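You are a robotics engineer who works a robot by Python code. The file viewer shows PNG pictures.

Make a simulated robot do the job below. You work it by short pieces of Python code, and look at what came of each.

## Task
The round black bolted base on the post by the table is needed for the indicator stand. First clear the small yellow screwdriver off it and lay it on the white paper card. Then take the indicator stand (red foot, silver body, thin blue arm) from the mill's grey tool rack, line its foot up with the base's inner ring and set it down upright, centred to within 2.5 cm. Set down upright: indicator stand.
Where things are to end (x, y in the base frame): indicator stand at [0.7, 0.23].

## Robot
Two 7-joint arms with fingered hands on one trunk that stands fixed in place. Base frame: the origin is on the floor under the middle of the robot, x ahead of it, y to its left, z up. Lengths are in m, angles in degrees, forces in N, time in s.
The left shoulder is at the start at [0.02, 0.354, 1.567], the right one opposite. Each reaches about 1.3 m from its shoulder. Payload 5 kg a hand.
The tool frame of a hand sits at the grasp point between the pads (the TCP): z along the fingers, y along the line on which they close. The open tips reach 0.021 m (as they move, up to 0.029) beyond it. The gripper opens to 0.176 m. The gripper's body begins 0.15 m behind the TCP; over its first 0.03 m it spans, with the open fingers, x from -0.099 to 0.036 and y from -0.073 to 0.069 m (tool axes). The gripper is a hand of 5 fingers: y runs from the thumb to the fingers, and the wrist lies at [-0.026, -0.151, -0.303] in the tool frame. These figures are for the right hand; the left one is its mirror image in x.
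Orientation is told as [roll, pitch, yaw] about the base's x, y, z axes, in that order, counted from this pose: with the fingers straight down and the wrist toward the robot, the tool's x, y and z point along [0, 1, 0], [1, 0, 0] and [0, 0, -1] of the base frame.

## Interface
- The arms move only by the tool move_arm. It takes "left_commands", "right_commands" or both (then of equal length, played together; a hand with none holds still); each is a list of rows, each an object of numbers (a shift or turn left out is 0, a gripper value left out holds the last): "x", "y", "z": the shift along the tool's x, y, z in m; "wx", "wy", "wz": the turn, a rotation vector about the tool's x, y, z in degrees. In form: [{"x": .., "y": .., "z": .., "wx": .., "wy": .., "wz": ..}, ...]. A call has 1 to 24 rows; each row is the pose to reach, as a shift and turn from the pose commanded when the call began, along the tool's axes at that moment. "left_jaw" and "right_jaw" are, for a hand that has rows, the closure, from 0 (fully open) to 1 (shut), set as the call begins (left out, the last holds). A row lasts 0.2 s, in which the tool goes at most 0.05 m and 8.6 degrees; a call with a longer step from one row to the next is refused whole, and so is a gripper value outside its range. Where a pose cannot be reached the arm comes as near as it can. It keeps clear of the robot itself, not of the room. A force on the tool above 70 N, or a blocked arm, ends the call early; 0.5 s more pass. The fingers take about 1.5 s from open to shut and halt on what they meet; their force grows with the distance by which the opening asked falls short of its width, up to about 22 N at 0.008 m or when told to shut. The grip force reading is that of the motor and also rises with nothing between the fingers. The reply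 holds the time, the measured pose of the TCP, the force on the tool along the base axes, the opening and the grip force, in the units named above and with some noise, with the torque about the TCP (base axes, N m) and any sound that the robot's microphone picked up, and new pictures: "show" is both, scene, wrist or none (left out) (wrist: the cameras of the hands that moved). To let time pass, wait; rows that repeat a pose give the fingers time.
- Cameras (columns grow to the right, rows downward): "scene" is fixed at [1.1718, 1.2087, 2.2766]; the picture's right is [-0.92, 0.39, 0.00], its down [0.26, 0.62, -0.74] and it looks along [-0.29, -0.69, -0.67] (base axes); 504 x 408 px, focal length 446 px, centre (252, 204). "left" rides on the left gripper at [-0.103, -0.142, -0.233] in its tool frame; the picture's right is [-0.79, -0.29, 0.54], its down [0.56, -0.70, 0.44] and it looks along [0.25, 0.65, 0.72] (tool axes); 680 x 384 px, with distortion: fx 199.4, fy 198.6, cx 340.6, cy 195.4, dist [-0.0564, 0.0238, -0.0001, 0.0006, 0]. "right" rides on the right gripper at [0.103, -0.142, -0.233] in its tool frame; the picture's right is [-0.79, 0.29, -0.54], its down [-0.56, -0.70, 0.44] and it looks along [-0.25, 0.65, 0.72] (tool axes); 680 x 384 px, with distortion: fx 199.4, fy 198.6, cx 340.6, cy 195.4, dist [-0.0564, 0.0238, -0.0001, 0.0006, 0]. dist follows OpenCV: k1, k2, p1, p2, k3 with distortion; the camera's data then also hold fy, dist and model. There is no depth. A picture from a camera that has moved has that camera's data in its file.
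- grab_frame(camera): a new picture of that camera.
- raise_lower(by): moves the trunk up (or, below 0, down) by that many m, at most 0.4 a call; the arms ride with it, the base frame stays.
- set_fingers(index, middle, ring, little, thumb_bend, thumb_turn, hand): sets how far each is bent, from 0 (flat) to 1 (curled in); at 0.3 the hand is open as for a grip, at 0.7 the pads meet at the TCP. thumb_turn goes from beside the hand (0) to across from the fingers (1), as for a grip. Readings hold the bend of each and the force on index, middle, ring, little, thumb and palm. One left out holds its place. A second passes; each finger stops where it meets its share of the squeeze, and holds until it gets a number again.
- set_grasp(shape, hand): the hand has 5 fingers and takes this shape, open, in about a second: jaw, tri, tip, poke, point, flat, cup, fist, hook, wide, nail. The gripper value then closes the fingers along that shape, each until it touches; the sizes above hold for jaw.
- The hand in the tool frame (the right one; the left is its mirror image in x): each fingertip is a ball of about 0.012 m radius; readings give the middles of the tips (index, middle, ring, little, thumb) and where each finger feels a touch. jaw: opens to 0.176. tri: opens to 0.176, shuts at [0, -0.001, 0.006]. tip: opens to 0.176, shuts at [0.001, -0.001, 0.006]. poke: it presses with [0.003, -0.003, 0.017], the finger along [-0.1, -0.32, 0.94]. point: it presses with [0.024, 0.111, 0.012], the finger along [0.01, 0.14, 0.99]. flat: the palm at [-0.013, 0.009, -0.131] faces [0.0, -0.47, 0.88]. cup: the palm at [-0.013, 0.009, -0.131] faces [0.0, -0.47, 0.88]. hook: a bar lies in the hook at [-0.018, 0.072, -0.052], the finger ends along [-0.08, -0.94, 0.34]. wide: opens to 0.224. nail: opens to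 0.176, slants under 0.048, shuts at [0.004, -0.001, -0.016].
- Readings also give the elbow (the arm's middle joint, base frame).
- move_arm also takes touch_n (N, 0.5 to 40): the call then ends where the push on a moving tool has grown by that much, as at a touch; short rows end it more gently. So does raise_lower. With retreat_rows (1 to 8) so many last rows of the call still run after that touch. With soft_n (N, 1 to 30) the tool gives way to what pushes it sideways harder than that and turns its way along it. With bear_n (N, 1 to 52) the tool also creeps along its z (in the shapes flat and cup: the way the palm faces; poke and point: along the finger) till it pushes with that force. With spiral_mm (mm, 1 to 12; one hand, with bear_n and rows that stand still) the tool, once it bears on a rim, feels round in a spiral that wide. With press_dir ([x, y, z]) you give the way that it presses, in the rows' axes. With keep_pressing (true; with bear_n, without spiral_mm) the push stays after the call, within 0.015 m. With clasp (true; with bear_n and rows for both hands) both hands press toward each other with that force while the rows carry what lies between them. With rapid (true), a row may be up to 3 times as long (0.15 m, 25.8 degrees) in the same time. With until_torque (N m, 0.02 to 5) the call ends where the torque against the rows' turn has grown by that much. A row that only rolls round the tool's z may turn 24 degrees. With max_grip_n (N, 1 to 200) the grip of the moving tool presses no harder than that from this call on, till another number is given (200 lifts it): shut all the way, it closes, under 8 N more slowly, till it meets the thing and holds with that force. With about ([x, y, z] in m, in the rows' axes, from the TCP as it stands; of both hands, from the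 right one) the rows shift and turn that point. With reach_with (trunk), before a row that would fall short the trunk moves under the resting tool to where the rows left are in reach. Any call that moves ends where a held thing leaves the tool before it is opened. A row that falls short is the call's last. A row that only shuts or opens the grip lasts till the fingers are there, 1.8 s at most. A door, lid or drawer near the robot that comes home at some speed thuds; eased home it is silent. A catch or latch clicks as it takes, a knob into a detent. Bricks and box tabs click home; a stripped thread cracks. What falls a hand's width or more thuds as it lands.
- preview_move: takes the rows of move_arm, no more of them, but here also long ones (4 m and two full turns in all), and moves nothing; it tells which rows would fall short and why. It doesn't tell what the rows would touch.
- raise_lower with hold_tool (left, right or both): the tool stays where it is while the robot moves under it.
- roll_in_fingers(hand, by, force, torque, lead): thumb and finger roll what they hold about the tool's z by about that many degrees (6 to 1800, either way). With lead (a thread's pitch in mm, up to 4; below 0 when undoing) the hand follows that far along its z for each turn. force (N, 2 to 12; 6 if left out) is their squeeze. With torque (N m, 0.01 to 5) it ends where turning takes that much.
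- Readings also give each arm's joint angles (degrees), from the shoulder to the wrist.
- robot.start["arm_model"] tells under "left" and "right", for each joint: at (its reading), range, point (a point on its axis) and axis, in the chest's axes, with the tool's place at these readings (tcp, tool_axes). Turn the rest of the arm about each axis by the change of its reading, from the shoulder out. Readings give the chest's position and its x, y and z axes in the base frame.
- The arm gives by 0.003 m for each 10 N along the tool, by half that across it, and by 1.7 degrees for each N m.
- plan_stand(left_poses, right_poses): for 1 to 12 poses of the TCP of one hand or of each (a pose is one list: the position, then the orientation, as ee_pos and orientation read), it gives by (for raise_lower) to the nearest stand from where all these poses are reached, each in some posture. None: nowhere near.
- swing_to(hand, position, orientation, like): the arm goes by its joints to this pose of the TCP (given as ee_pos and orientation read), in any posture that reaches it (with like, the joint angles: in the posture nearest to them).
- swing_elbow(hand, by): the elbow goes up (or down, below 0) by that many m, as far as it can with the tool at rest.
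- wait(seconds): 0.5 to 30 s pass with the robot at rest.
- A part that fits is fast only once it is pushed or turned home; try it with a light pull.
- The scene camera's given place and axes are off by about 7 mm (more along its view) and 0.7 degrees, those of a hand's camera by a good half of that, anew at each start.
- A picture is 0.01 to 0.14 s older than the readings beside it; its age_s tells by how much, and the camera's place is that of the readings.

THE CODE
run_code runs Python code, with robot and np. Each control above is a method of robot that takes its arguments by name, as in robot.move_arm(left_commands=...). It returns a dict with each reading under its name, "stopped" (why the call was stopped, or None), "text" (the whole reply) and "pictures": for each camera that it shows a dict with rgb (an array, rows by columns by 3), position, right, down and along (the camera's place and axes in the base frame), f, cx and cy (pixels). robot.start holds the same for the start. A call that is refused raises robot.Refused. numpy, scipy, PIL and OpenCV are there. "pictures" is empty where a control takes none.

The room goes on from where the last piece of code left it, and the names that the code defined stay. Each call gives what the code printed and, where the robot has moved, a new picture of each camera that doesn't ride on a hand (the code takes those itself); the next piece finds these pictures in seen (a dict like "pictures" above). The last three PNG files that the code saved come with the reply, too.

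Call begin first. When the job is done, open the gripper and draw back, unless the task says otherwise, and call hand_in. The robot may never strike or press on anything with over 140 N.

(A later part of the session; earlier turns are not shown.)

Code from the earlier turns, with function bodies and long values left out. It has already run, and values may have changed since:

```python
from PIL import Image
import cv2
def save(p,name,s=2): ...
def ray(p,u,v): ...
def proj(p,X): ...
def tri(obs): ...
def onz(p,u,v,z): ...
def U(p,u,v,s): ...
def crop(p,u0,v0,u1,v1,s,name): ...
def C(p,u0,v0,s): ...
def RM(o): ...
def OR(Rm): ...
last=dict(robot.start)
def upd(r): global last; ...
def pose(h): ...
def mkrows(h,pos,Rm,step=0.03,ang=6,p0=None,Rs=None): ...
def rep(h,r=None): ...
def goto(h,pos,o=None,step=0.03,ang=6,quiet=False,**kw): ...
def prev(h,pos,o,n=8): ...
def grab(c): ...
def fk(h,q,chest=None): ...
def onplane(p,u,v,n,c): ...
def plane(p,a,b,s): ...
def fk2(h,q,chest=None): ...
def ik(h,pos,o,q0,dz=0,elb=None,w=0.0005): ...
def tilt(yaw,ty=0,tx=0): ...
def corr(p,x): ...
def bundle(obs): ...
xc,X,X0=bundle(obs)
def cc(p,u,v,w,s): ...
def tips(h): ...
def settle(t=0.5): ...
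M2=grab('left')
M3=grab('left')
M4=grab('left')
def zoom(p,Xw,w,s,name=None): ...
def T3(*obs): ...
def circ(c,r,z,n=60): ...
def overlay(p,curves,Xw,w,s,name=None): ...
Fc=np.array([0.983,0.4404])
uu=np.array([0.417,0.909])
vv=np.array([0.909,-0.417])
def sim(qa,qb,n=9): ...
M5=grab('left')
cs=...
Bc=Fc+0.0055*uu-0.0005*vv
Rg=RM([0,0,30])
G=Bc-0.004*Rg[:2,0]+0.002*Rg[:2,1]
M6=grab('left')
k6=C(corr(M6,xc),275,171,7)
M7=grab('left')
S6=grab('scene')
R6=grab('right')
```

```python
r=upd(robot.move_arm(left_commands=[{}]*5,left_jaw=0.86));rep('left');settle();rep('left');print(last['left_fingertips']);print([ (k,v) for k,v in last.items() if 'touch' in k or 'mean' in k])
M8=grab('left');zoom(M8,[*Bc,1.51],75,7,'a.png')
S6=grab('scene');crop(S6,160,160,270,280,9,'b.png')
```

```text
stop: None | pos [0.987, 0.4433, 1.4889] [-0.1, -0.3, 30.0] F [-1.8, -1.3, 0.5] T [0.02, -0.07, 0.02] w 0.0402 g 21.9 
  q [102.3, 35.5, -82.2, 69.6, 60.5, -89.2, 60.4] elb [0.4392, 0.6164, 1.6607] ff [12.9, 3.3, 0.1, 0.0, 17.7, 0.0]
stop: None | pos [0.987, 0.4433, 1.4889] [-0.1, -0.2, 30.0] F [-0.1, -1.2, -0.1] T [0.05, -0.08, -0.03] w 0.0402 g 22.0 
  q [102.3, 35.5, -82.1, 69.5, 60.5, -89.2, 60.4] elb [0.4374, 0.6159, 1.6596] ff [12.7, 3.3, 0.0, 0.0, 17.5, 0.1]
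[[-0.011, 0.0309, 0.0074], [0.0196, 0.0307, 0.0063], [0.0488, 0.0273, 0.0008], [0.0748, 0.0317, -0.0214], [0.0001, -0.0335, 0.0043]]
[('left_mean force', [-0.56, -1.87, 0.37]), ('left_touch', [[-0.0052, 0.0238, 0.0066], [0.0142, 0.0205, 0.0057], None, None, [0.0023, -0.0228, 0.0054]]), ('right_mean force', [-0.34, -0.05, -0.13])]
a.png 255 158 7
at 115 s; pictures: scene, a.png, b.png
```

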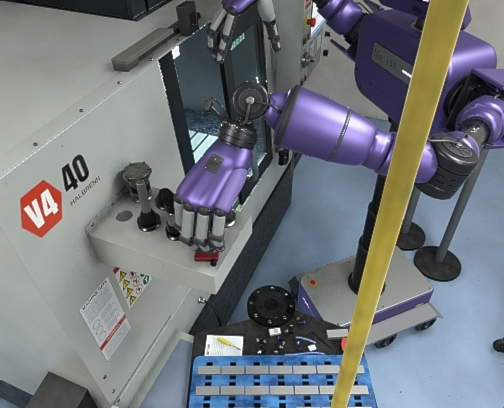

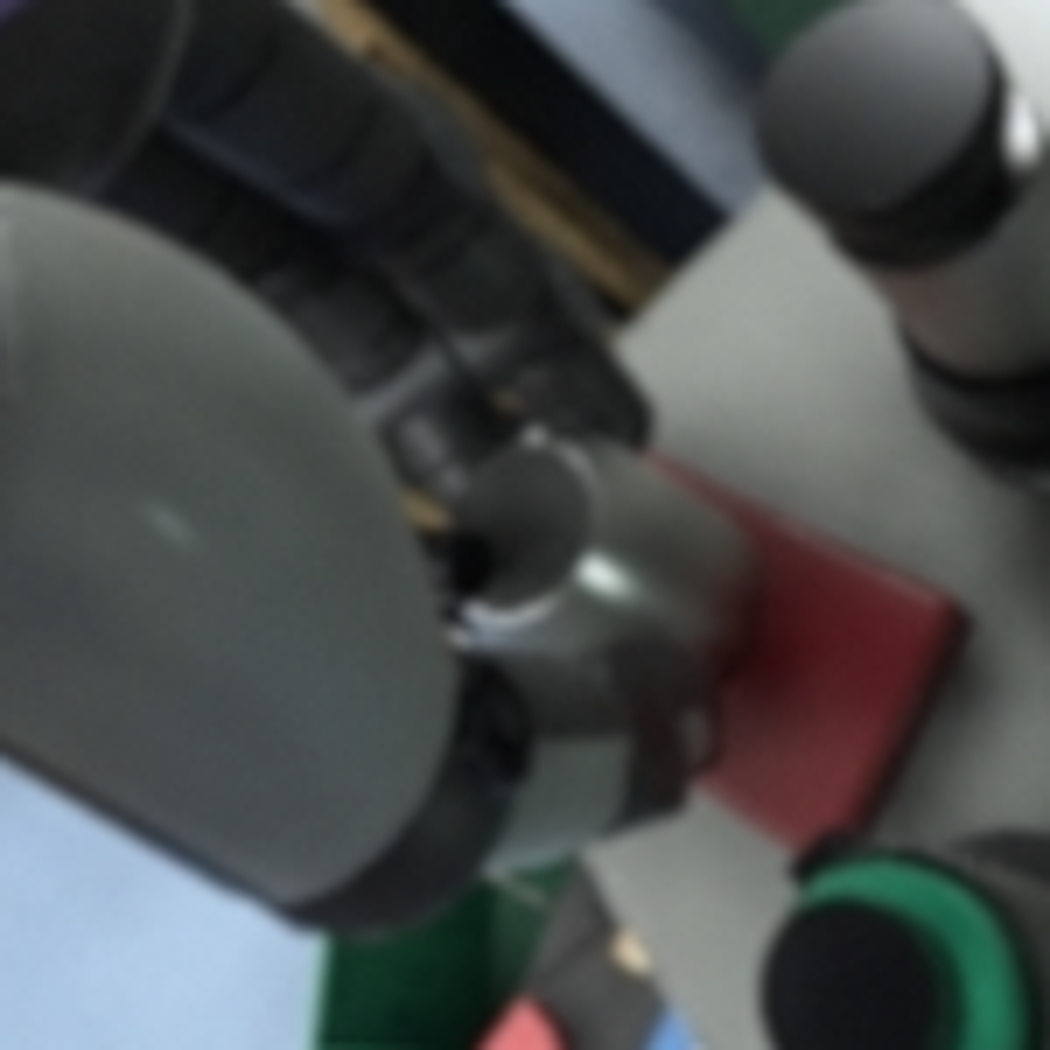

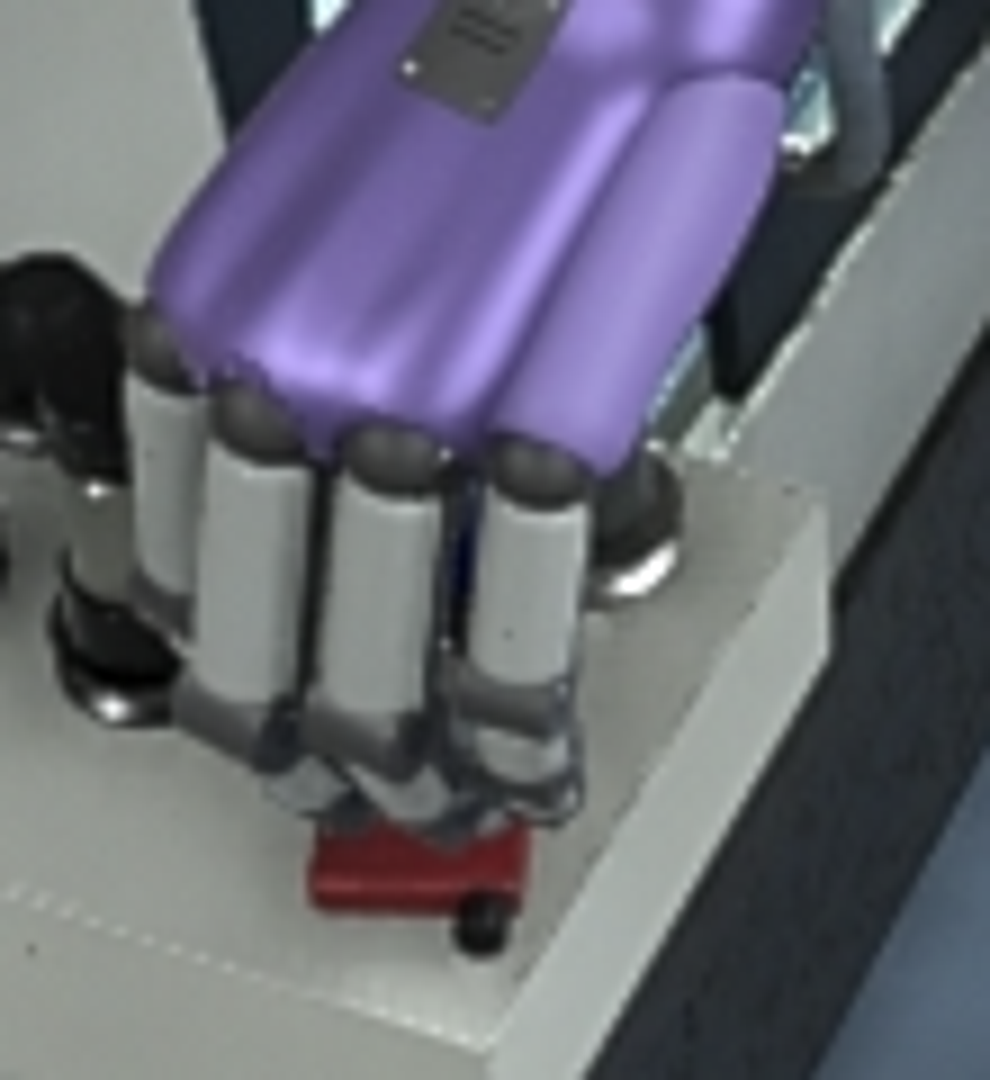

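```python
pg,Rgm=pose('left')
r=upd(robot.move_arm(left_commands=[{'z':-0.003*(i+1)} for i in range(5)]));rep('left');settle(1.5);rep('left');print([ (k,v) for k,v in last.items() if 'touch' in k or 'mean' in k])
M9=grab('left');zoom(M9,[*Bc,1.525],75,7,'a.png')
S6=grab('scene');crop(S6,160,160,270,280,9,'b.png')
R6=grab('right');crop(R6,110,0,260,130,7,'c.png')
```

```text
stop: None | pos [0.9884, 0.4418, 1.5094] [-0.1, -0.2, 29.9] F [1.6, 0.2, 1.3] T [0.03, 0.01, -0.08] w 0.0378 g 21.9 
  q [103.4, 34.7, -81.4, 67.9, 60.9, -90.2, 59.1] elb [0.4374, 0.6052, 1.6689] ff [4.0, 6.2, 0.0, 0.0, 8.3, 0.0]
stop: None | pos [0.9882, 0.4422, 1.5107] [-0.2, -0.3, 29.9] F [3.6, -0.1, 5.1] T [-0.09, 0.02, -0.08] w 0.0295 g 15.0 
  q [103.4, 34.7, -81.3, 67.8, 60.9, -90.1, 58.9] elb [0.4394, 0.6062, 1.6703] ff [2.6, 10.5, 1.3, 0.1, 13.4, 0.1]
[('left_mean force', [2.93, -1.03, 4.51]), ('left_touch', [[-0.0023, 0.014, 0.01], [0.0178, 0.0209, 0.0108], [0.0419, 0.0137, -0.0032], None, [0.0023, -0.0158, 0.0079]]), ('right_mean force', [0.08, 0.2, 0.16])]
a.png 258 161 7
at 118 s; pictures: scene, a.png, b.png, c.png
```

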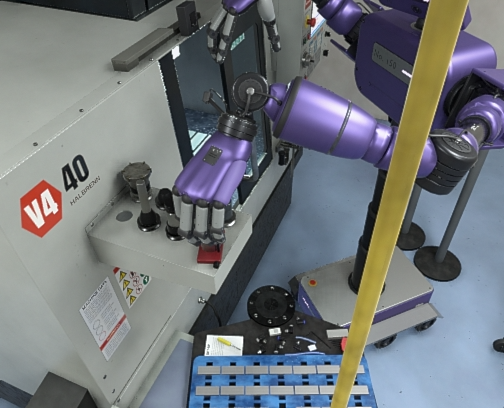

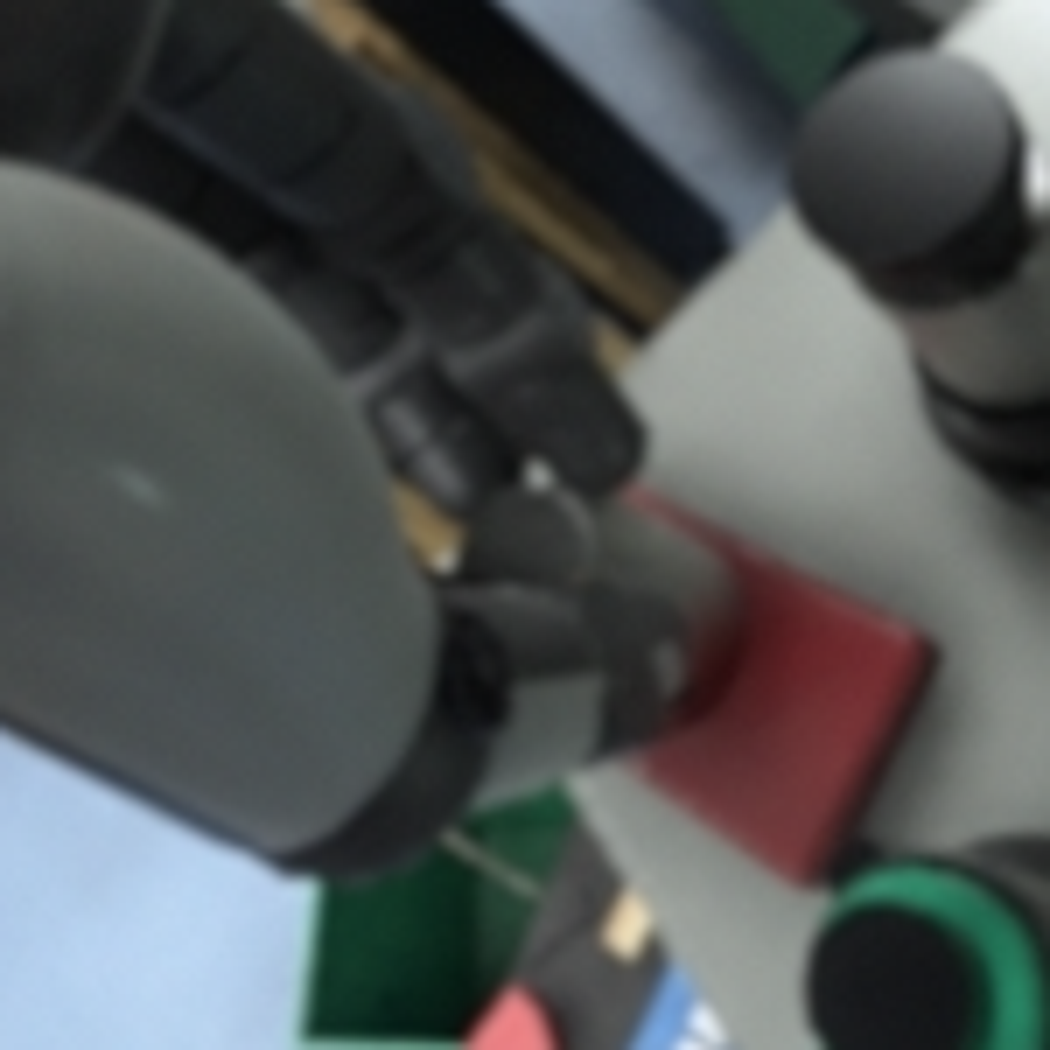

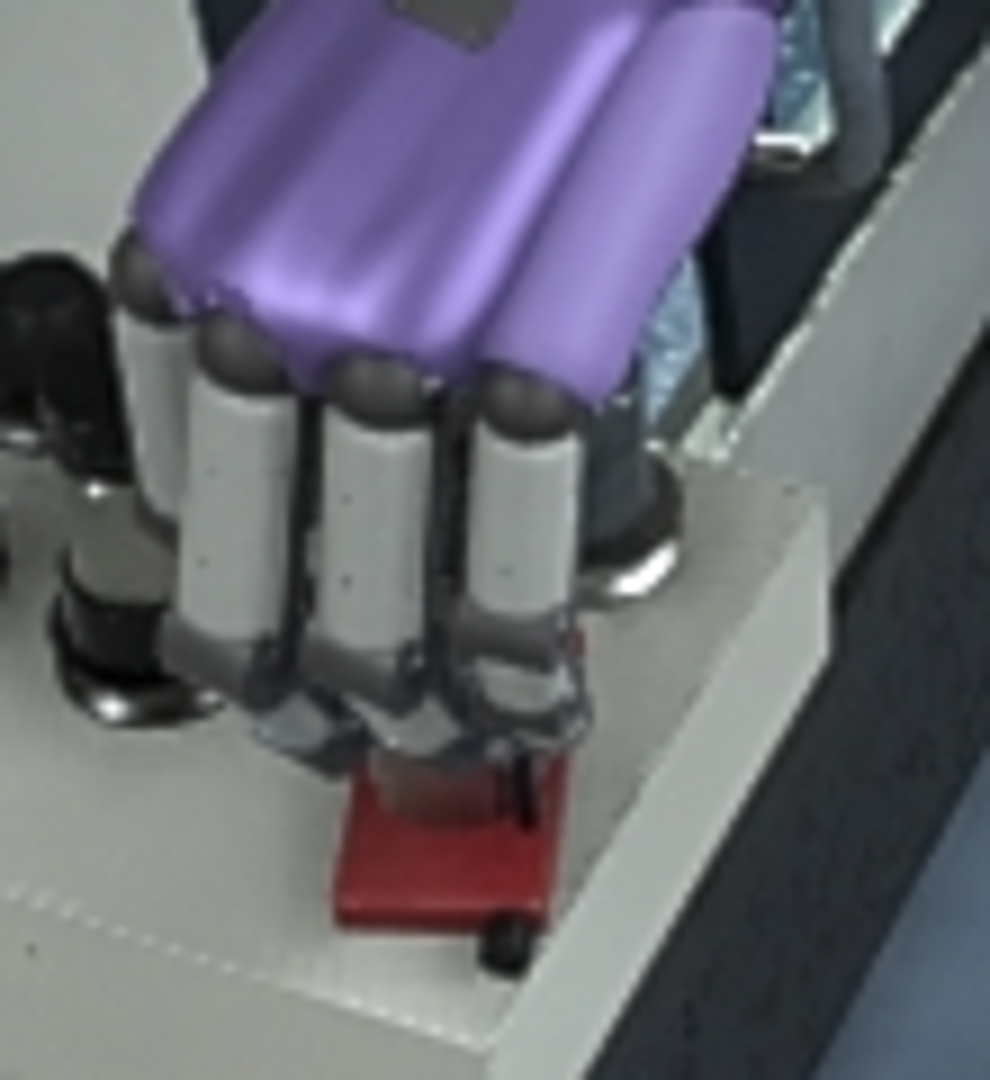

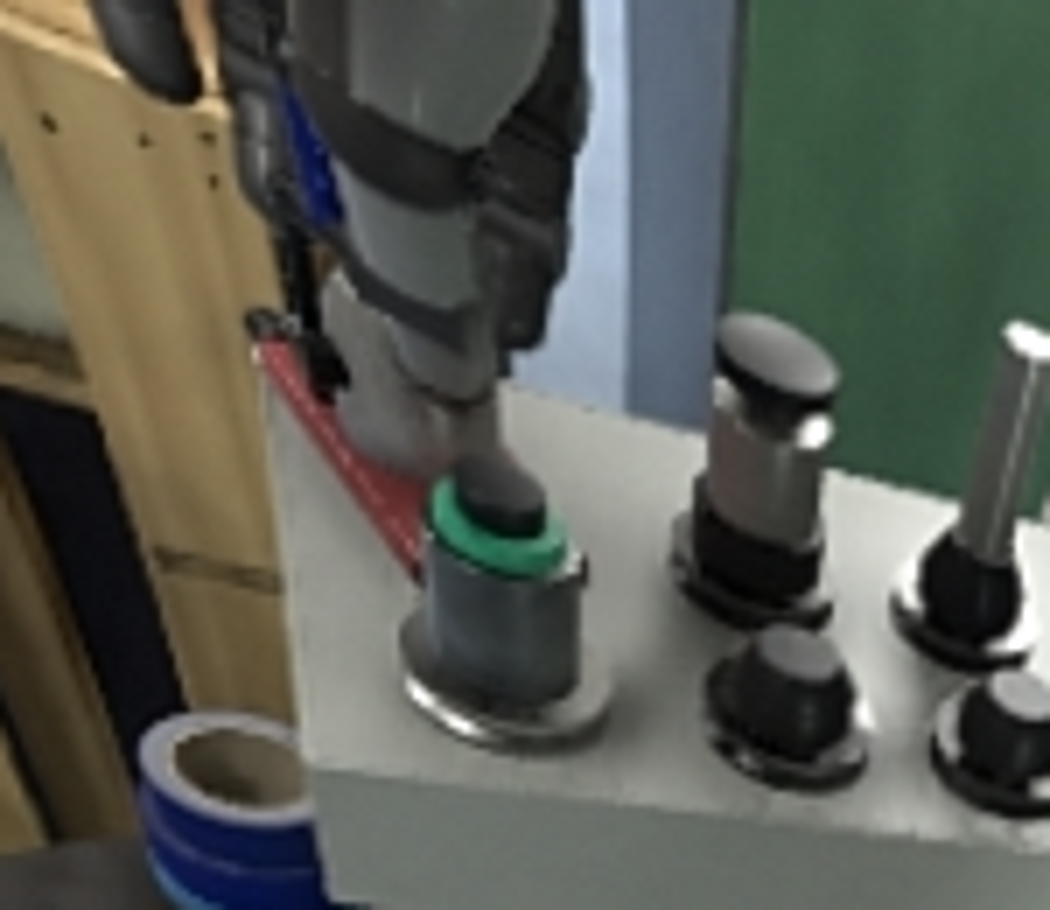

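```python
print(last['text'])
r=upd(robot.move_arm(left_commands=[{}]*4,left_jaw=0.58));settle();rep('left');print(tips('left').round(3))
N1=grab('left');kn=zoom(N1,[*Bc,1.50],75,7,'a.png')
S6=grab('scene');crop(S6,160,160,270,280,9,'b.png')
R6=grab('right');crop(R6,110,0,260,130,7,'c.png')
```

```text
time: 117.9
left_ee_pos: [0.9882, 0.4422, 1.5107]
left_orientation: [-0.2, -0.3, 29.9]
left_contact_force: [3.6, -0.1, 5.1]
left_mean force: [2.93, -1.03, 4.51]
left_wrist_torque: [-0.09, 0.02, -0.08]
left_gripper_width: 0.0295
left_grasp_force: 15.0
left_shape: jaw
left_bend: [0.68, 0.62, 0.66, 0.66, 0.63, 1.0]
left_finger forces: [2.6, 10.5, 1.3, 0.1, 13.4, 0.1]
left_fingertips: [[-0.011, 0.0185, 0.0057], [0.0203, 0.0303, 0.0072], [0.0483, 0.0212, -0.0001], [0.075, 0.025, -0.021], [-0.0023, -0.0258, 0.0042]]
left_touch: [[-0.0023, 0.014, 0.01], [0.0178, 0.0209, 0.0108], [0.0419, 0.0137, -0.0032], -, [0.0023, -0.0158, 0.0079]]
left_joint angles: [103.4, 34.7, -81.3, 67.8, 60.9, -90.1, 58.9]
left_elbow: [0.4394, 0.6062, 1.6703]
right_ee_pos: [0.6587, -0.0925, 1.6843]
right_orientation: [-0.1, 0.0, -0.1]
right_contact_force: [1.5, 0.5, 0.1]
right_mean force: [0.08, 0.2, 0.16]
right_wrist_torque: [0.0, -0.01, 0.0]
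right_gripper_width: 0.1758
right_grasp_force: 0.1
right_shape: jaw
right_bend: [0.3, 0.3, 0.3, 0.3, 0.3, 0.97]
right_finger forces: [0.1, 0.0, 0.0, 0.0, 0.0, 0.0]
right_fingertips: [[0.011, 0.1, 0.0054], [-0.0193, 0.1012, 0.0068], [-0.0481, 0.1009, 0.0004], [-0.0752, 0.0981, -0.0325], [-0.0004, -0.1007, 0.0043]]
right_joint angles: [131.9, 27.1, -88.5, 100.6, -85.9, 92.8, -106.3]
right_elbow: [0.3633, -0.5486, 1.8745]
trunk travel left (down, up): [-0.724, 0.077]
chest position: [0.0235, -0.001, 1.5664]
chest axes: [[0.9999, 0.0, -0.0156], [0.0, 1.0, 0.0001], [0.0156, -0.0001, 0.9999]]
stop: None | pos [0.9871, 0.4431, 1.5133] [-0.1, -0.4, 29.8] F [-0.1, -0.6, 0.5] T [0.03, -0.02, 0.03] w 0.0732 g 0.1 
  q [103.5, 34.8, -81.1, 68.1, 60.8, -90.3, 58.9] elb [0.4389, 0.613, 1.6721] ff [0.0, 0.0, 0.0, 0.1, 0.0, 0.0]
[[1.036 0.458 1.507]
 [1.019 0.484 1.507]
 [1.007 0.51  1.513]
 [0.996 0.534 1.534]
 [0.943 0.418 1.508]]
a.png 268 165 7
at 121 s; pictures: scene, a.png, b.png, c.png
```

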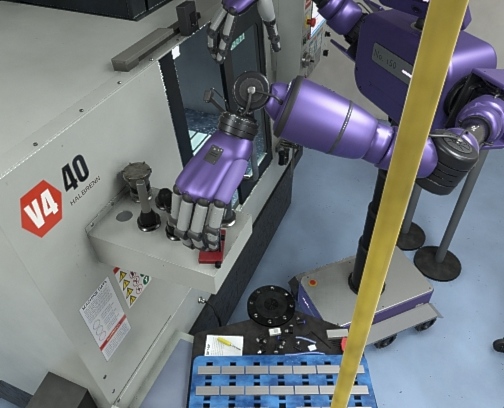

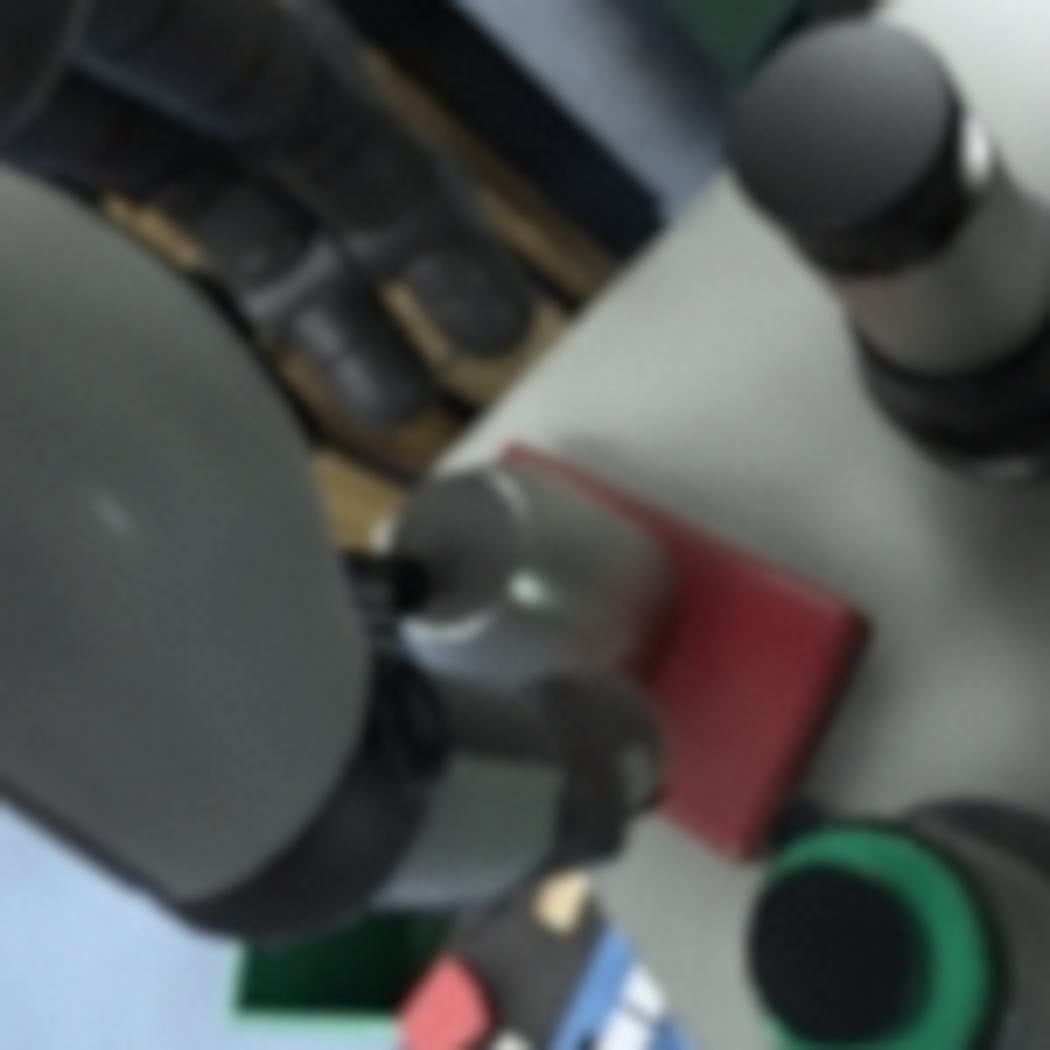

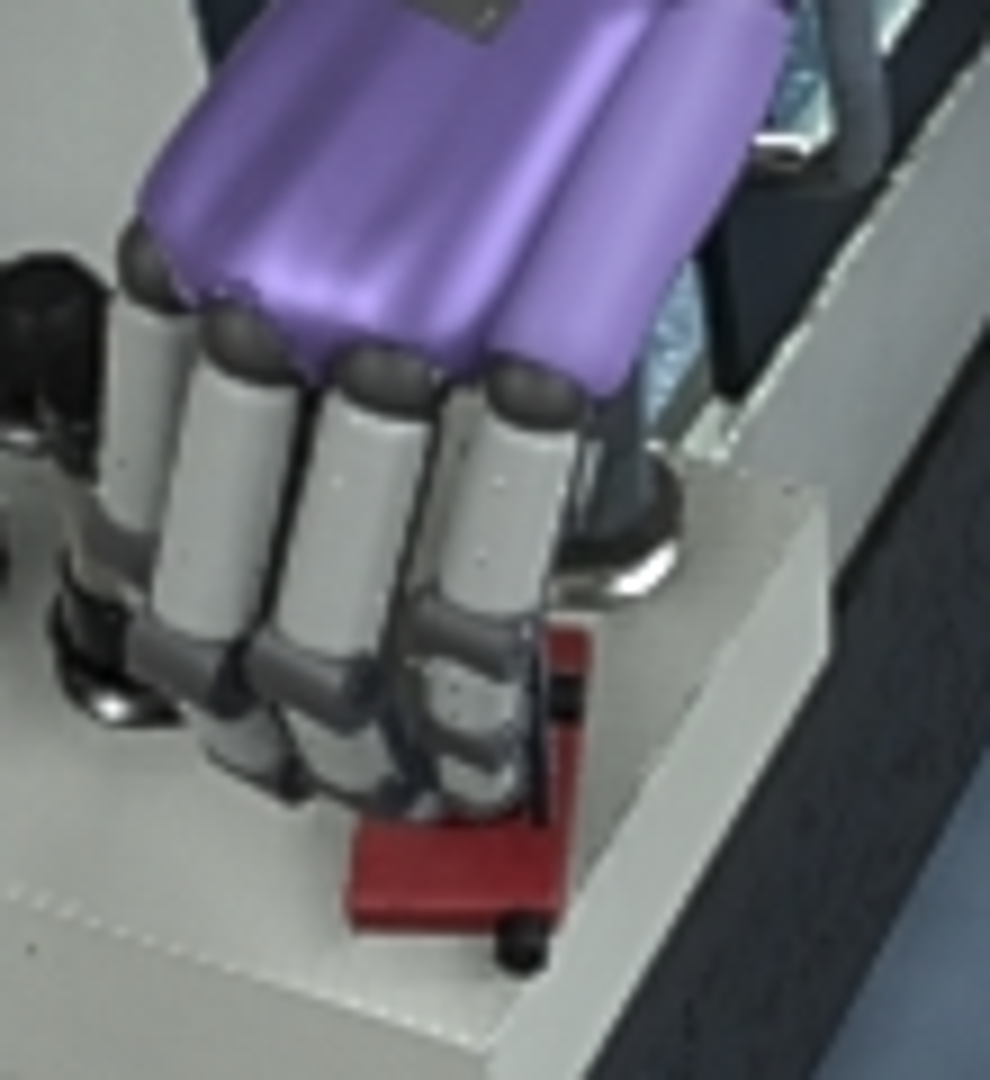

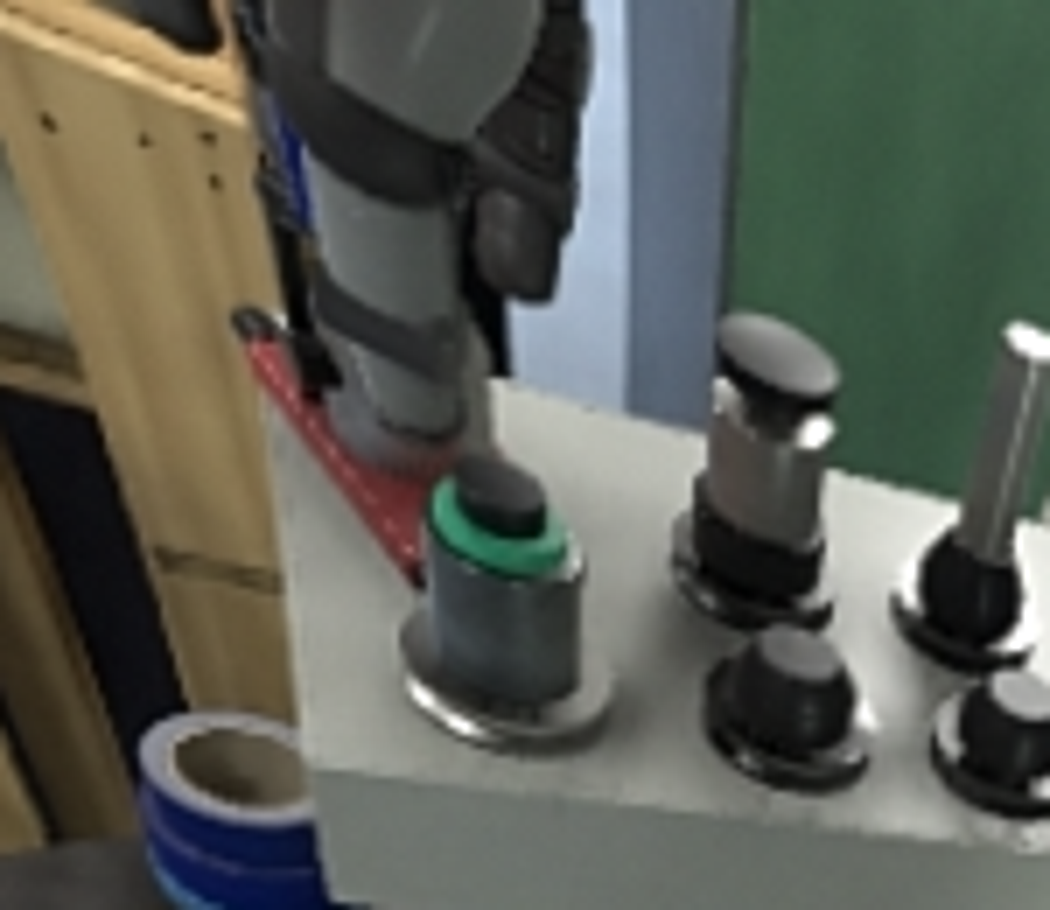

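```python
kn=C(corr(N1,xc),268,165,7)
top=onz(*kn(455,550),1.511);Cn=onz(*kn(858,615),1.449);Dn=onz(*kn(740,855),1.449);Bn=onz(*kn(510,447),1.449)
print(top,Cn,Dn,Bn)
un=(Bn-Cn)[:2];un/=np.linalg.norm(un);print(np.degrees(np.arctan2(un[1],un[0])))
for pic,nm,w,s in [(M2,'a.png',40,14),(M3,'b.png',100,6)]:
    B0=Fc+0.0055*uu
    cs=[circ(B0,0.024,1.449),circ(B0,0.024,1.47),circ(B0,0.024,1.49),circ(B0,0.016,1.511)]
    overlay(corr(pic,xc),cs,[*B0,1.485],w,s,nm)
```

```text
[0.97835206 0.45603366 1.511     ] [0.98054756 0.39219365 1.449     ] [0.92965861 0.41584054 1.449     ] [1.02370238 0.49034109 1.449     ]
66.26520458458978
at 121 s; pictures: a.png, b.png
```

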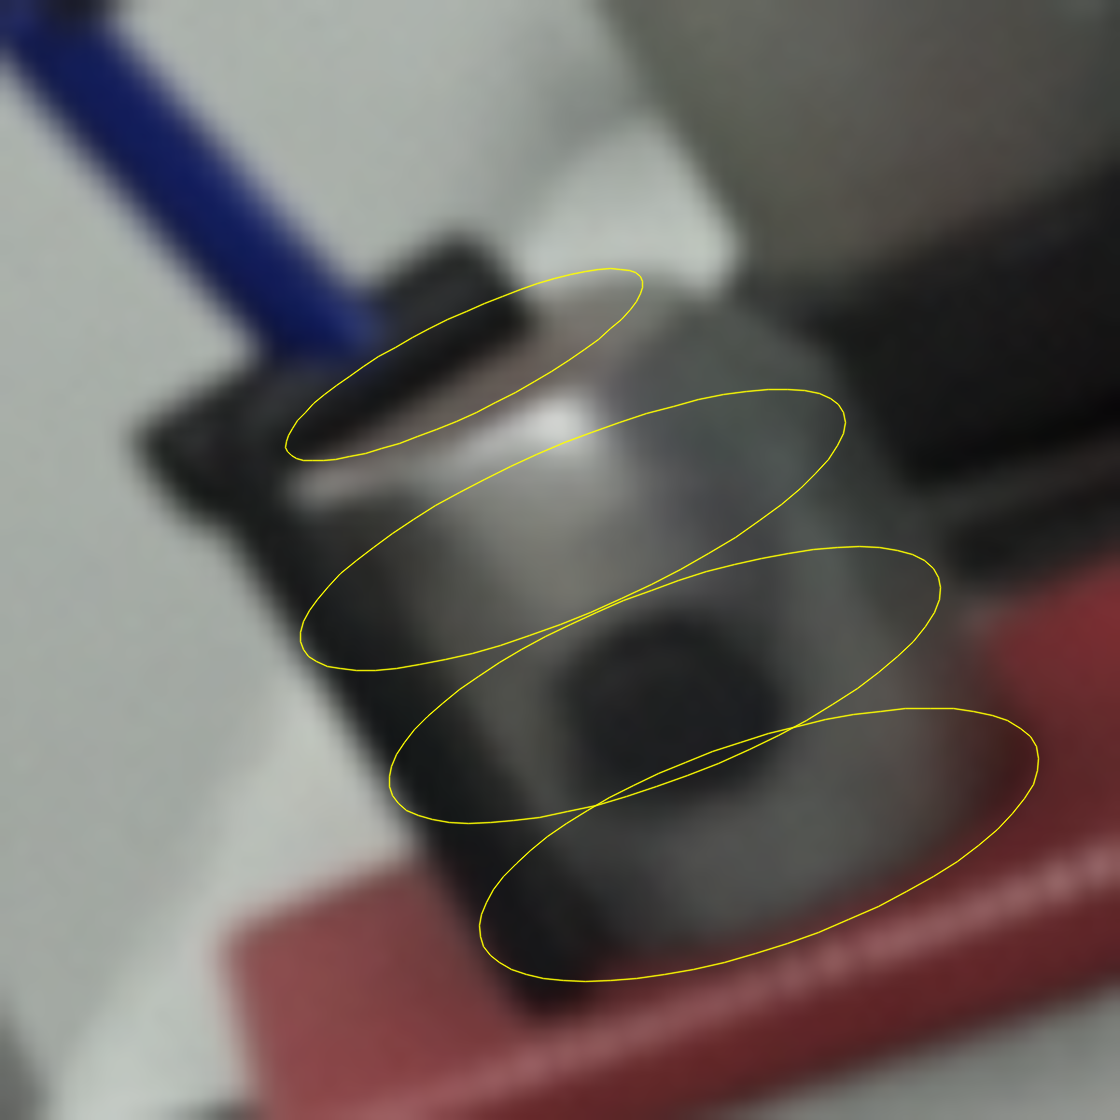

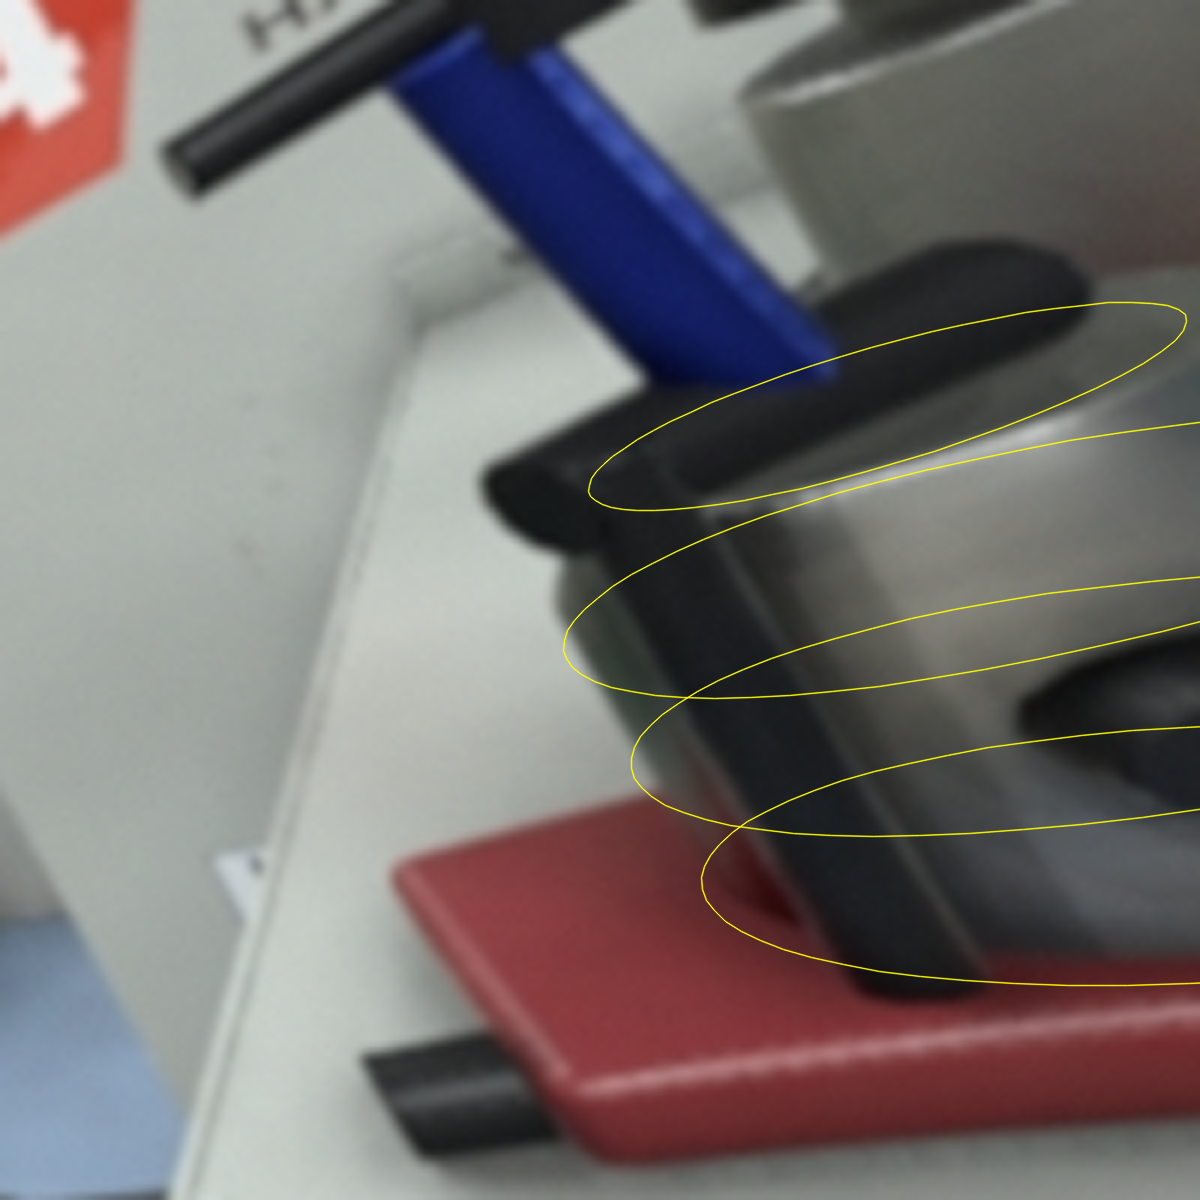

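```python
Bc=np.array([0.9788,0.457]);Rg=RM([0,0,31]);G=Bc-0.004*Rg[:2,0]
goto('left',[*G,1.512],[0,0,31],step=0.004,touch_n=2.5);settle()
goto('left',[*G,1.492],[0,0,31],step=0.003,touch_n=2.5);settle()
goto('left',[*G,1.479],[0,0,31],step=0.002,touch_n=2.5);settle();rep('left');print(G)
N2=grab('left');kn=zoom(N2,[*Bc,1.50],75,7,'a.png')
S6=grab('scene');crop(S6,160,160,270,280,9,'b.png')
```

```text
stop: None | pos [0.9812, 0.4523, 1.5022] [0.3, 0.5, 31.3] F [0.5, 0.1, 0.7] T [0.01, 0.04, 0.01] w 0.0732 g 0.1 
  q [102.9, 35.4, -81.0, 68.5, 60.5, -91.4, 59.6] elb [0.4352, 0.6138, 1.6659] ff [0.1, 0.0, 0.0, 0.0, 0.0, 0.0]
stop: None | pos [0.9808, 0.4545, 1.4922] [0.1, 0.2, 30.8] F [-0.2, 0.4, -0.8] T [0.0, 0.03, 0.0] w 0.0732 g 0.0 
  q [102.0, 36.2, -80.9, 69.8, 60.1, -90.5, 60.0] elb [0.4333, 0.6229, 1.6602] ff [0.1, 0.0, 0.1, 0.0, 0.0, 0.0]
stop: None | pos [0.9827, 0.4535, 1.4769] [-0.3, -0.2, 30.8] F [0.1, 0.0, 0.6] T [0.0, 0.03, 0.0] w 0.0732 g 0.0 
  q [100.8, 36.9, -80.8, 71.2, 59.3, -89.7, 61.2] elb [0.4354, 0.6256, 1.6505] ff [0.0, 0.1, 0.1, 0.1, 0.0, 0.0]
stop: None | pos [0.9826, 0.4534, 1.4773] [-0.3, -0.2, 30.8] F [0.3, -0.3, -0.9] T [-0.01, -0.01, -0.02] w 0.0732 g 0.1 
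  q [100.9, 36.9, -80.8, 71.2, 59.3, -89.7, 61.3] elb [0.4354, 0.6256, 1.6505] ff [0.1, 0.0, 0.0, 0.0, 0.0, 0.0]
[0.98086015 0.45357133]
a.png 254 159 7
at 127 s; pictures: scene, a.png, b.png
```

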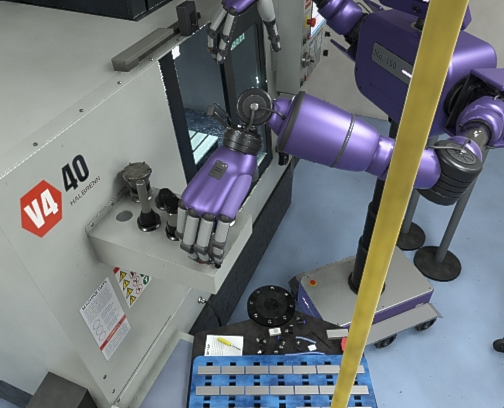

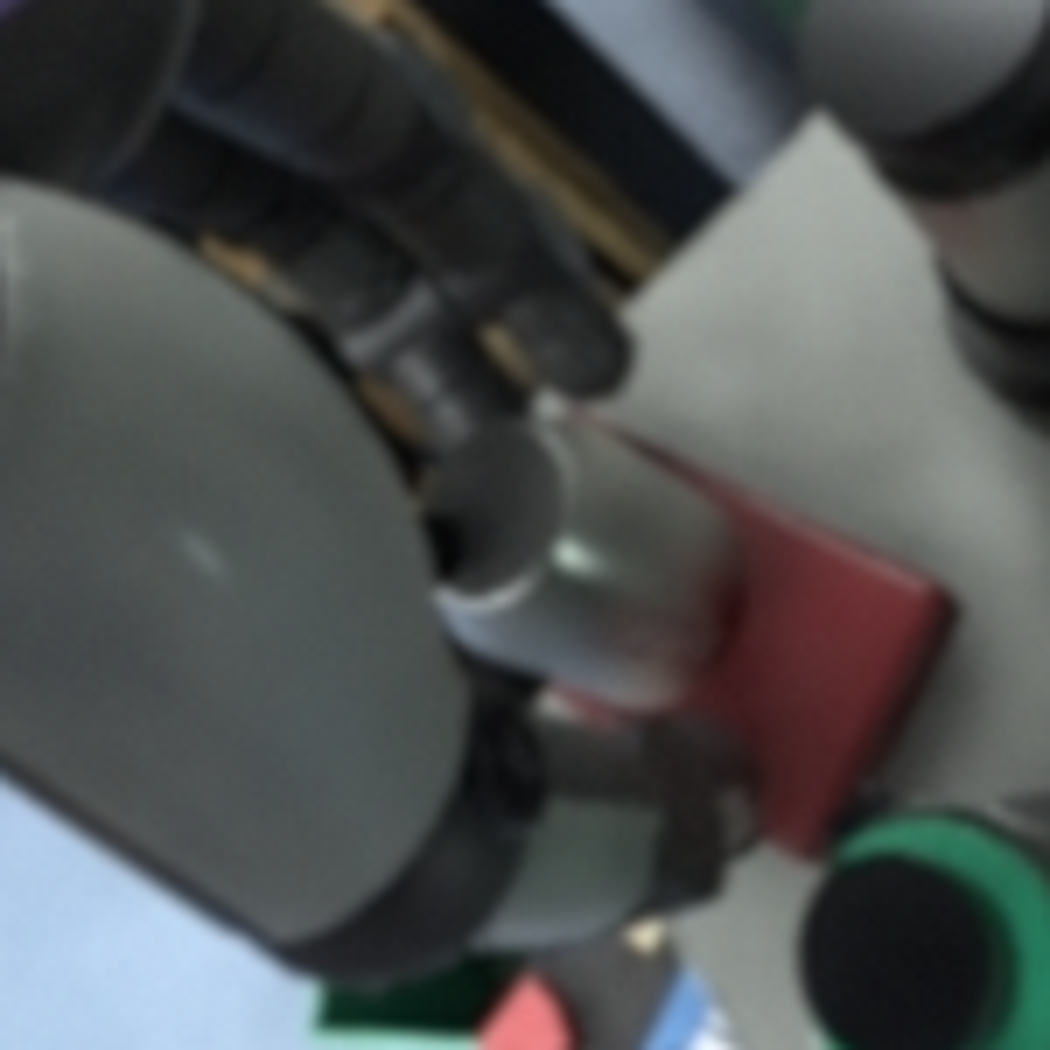

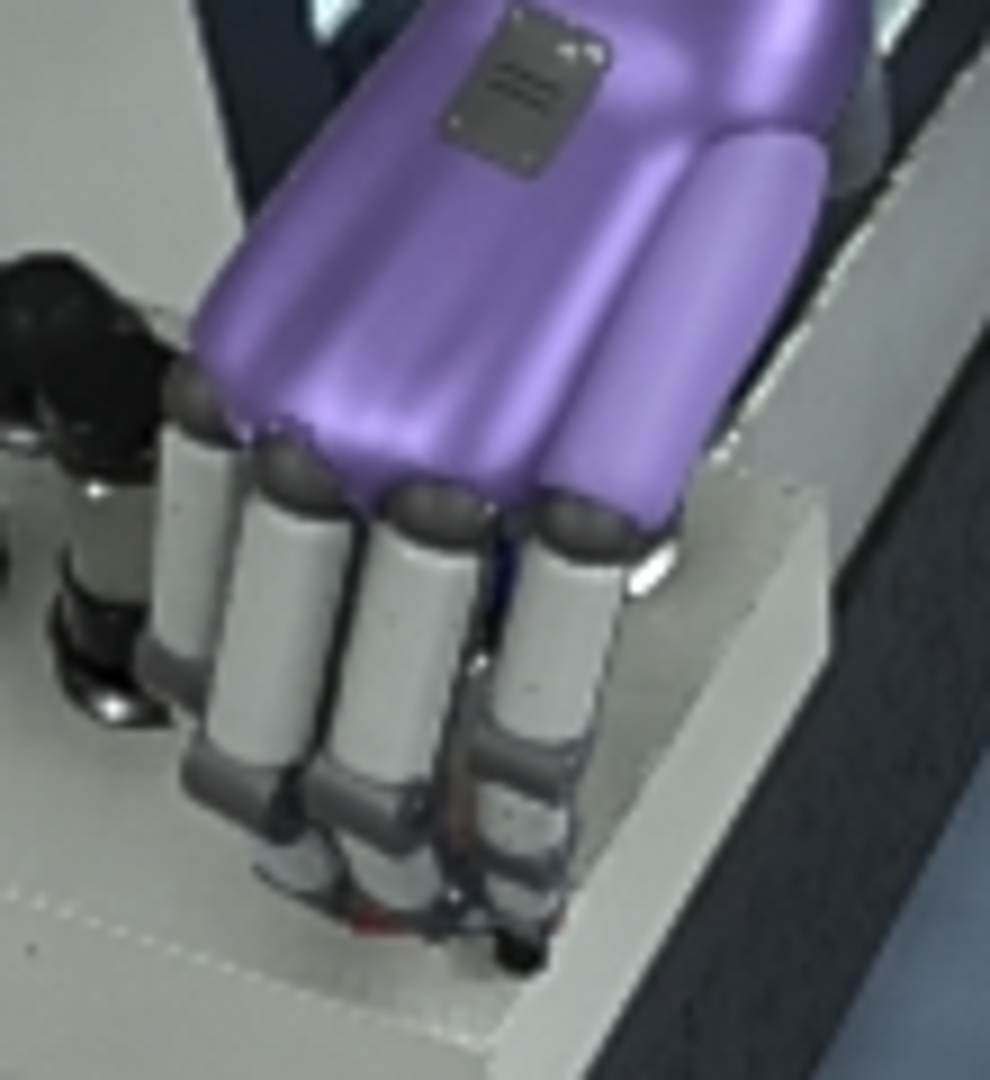

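```python
def st():
    print('t',last['time'],'p',last['left_ee_pos'],'Fm',last.get('left_mean force'),'F',last['left_contact_force'],'T',last['left_wrist_torque'],'w',last['left_gripper_width'],'g',last['left_grasp_force'],'ff',last['left_finger forces'],'\n    touch',last.get('left_touch'),last['stopped'])
r=upd(robot.move_arm(left_commands=[{}]*5,left_jaw=1.0));st();settle(1);st();print(last['left_fingertips'])
N3=grab('left')
for i in range(4):
    r=upd(robot.move_arm(left_commands=[{'z':-0.001}]*3));st()
N4=grab('left')
im=np.hstack([cv2.resize(p['rgb'][190:300,290:400],None,fx=7,fy=7,interpolation=cv2.INTER_CUBIC) for p in (N3,N4)]);Image.fromarray(im).save('a.png')
S6=grab('scene');crop(S6,160,160,270,280,9,'b.png')
```

```text
t 129.8 p [0.9823, 0.4532, 1.4768] Fm [-0.32, -0.1, -0.02] F [-1.1, -0.8, 0.4] T [0.01, -0.07, 0.01] w 0.0393 g 15.6 ff [6.0, 5.4, 0.0, 0.0, 13.6, 0.1] 
    touch [[-0.0064, 0.0221, 0.0068], [0.0151, 0.0199, 0.0074], None, None, [0.0009, -0.0238, 0.0044]] None
t 130.8 p [0.9823, 0.4532, 1.4768] Fm [-1.42, -0.89, 0.31] F [-1.7, -0.9, -0.1] T [0.02, -0.03, 0.0] w 0.0394 g 15.3 ff [5.8, 5.3, 0.1, 0.0, 13.7, 0.1] 
    touch [[-0.0062, 0.0222, 0.0057], [0.0151, 0.0201, 0.0071], None, None, [0.0008, -0.0245, 0.0056]] None
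[[-0.0109, 0.0299, 0.0061], [0.0189, 0.0291, 0.0071], [0.0482, 0.0246, 0.0001], [0.0739, 0.0296, -0.0223], [-0.0001, -0.0347, 0.0049]]
t 131.7 p [0.9809, 0.4538, 1.4783] Fm [-0.44, -1.17, -2.06] F [0.3, -1.9, -2.5] T [0.03, -0.07, -0.03] w 0.0382 g 22.0 ff [9.1, 8.1, 0.0, 0.0, 18.2, 0.1] 
    touch [[-0.0059, 0.0229, 0.0057], [0.0153, 0.0208, 0.0064], None, None, [0.0012, -0.0232, 0.005]] None
t 132.4 p [0.9813, 0.4549, 1.4773] Fm [-0.27, -0.66, -4.47] F [-0.2, -0.1, -6.1] T [0.07, -0.07, 0.01] w 0.0381 g 21.7 ff [9.2, 7.9, 0.1, 0.0, 16.9, 0.1] 
    touch [[-0.0064, 0.0222, 0.0054], [0.0149, 0.0219, 0.0064], None, None, [0.0007, -0.0228, 0.0045]] None
t 133.1 p [0.9809, 0.4547, 1.4777] Fm [0.53, 0.31, -6.68] F [0.9, 0.4, -6.2] T [-0.01, -0.03, -0.05] w 0.0377 g 22.2 ff [9.2, 7.5, 0.0, 0.0, 16.6, 0.0] 
    touch [[-0.0058, 0.0217, 0.0058], [0.0149, 0.0219, 0.0062], None, None, [0.0013, -0.0225, 0.0052]] None
t 133.9 p [0.9824, 0.4549, 1.4795] Fm [0.15, 0.45, -6.98] F [0.0, 0.1, -7.6] T [0.01, -0.04, 0.04] w 0.0376 g 22.4 ff [9.2, 7.2, 0.0, 0.1, 16.5, 0.0] 
    touch [[-0.0058, 0.0215, 0.0057], [0.015, 0.0211, 0.0071], None, None, [0.0011, -0.0226, 0.0046]] None
at 134 s; pictures: scene, a.png, b.png
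```

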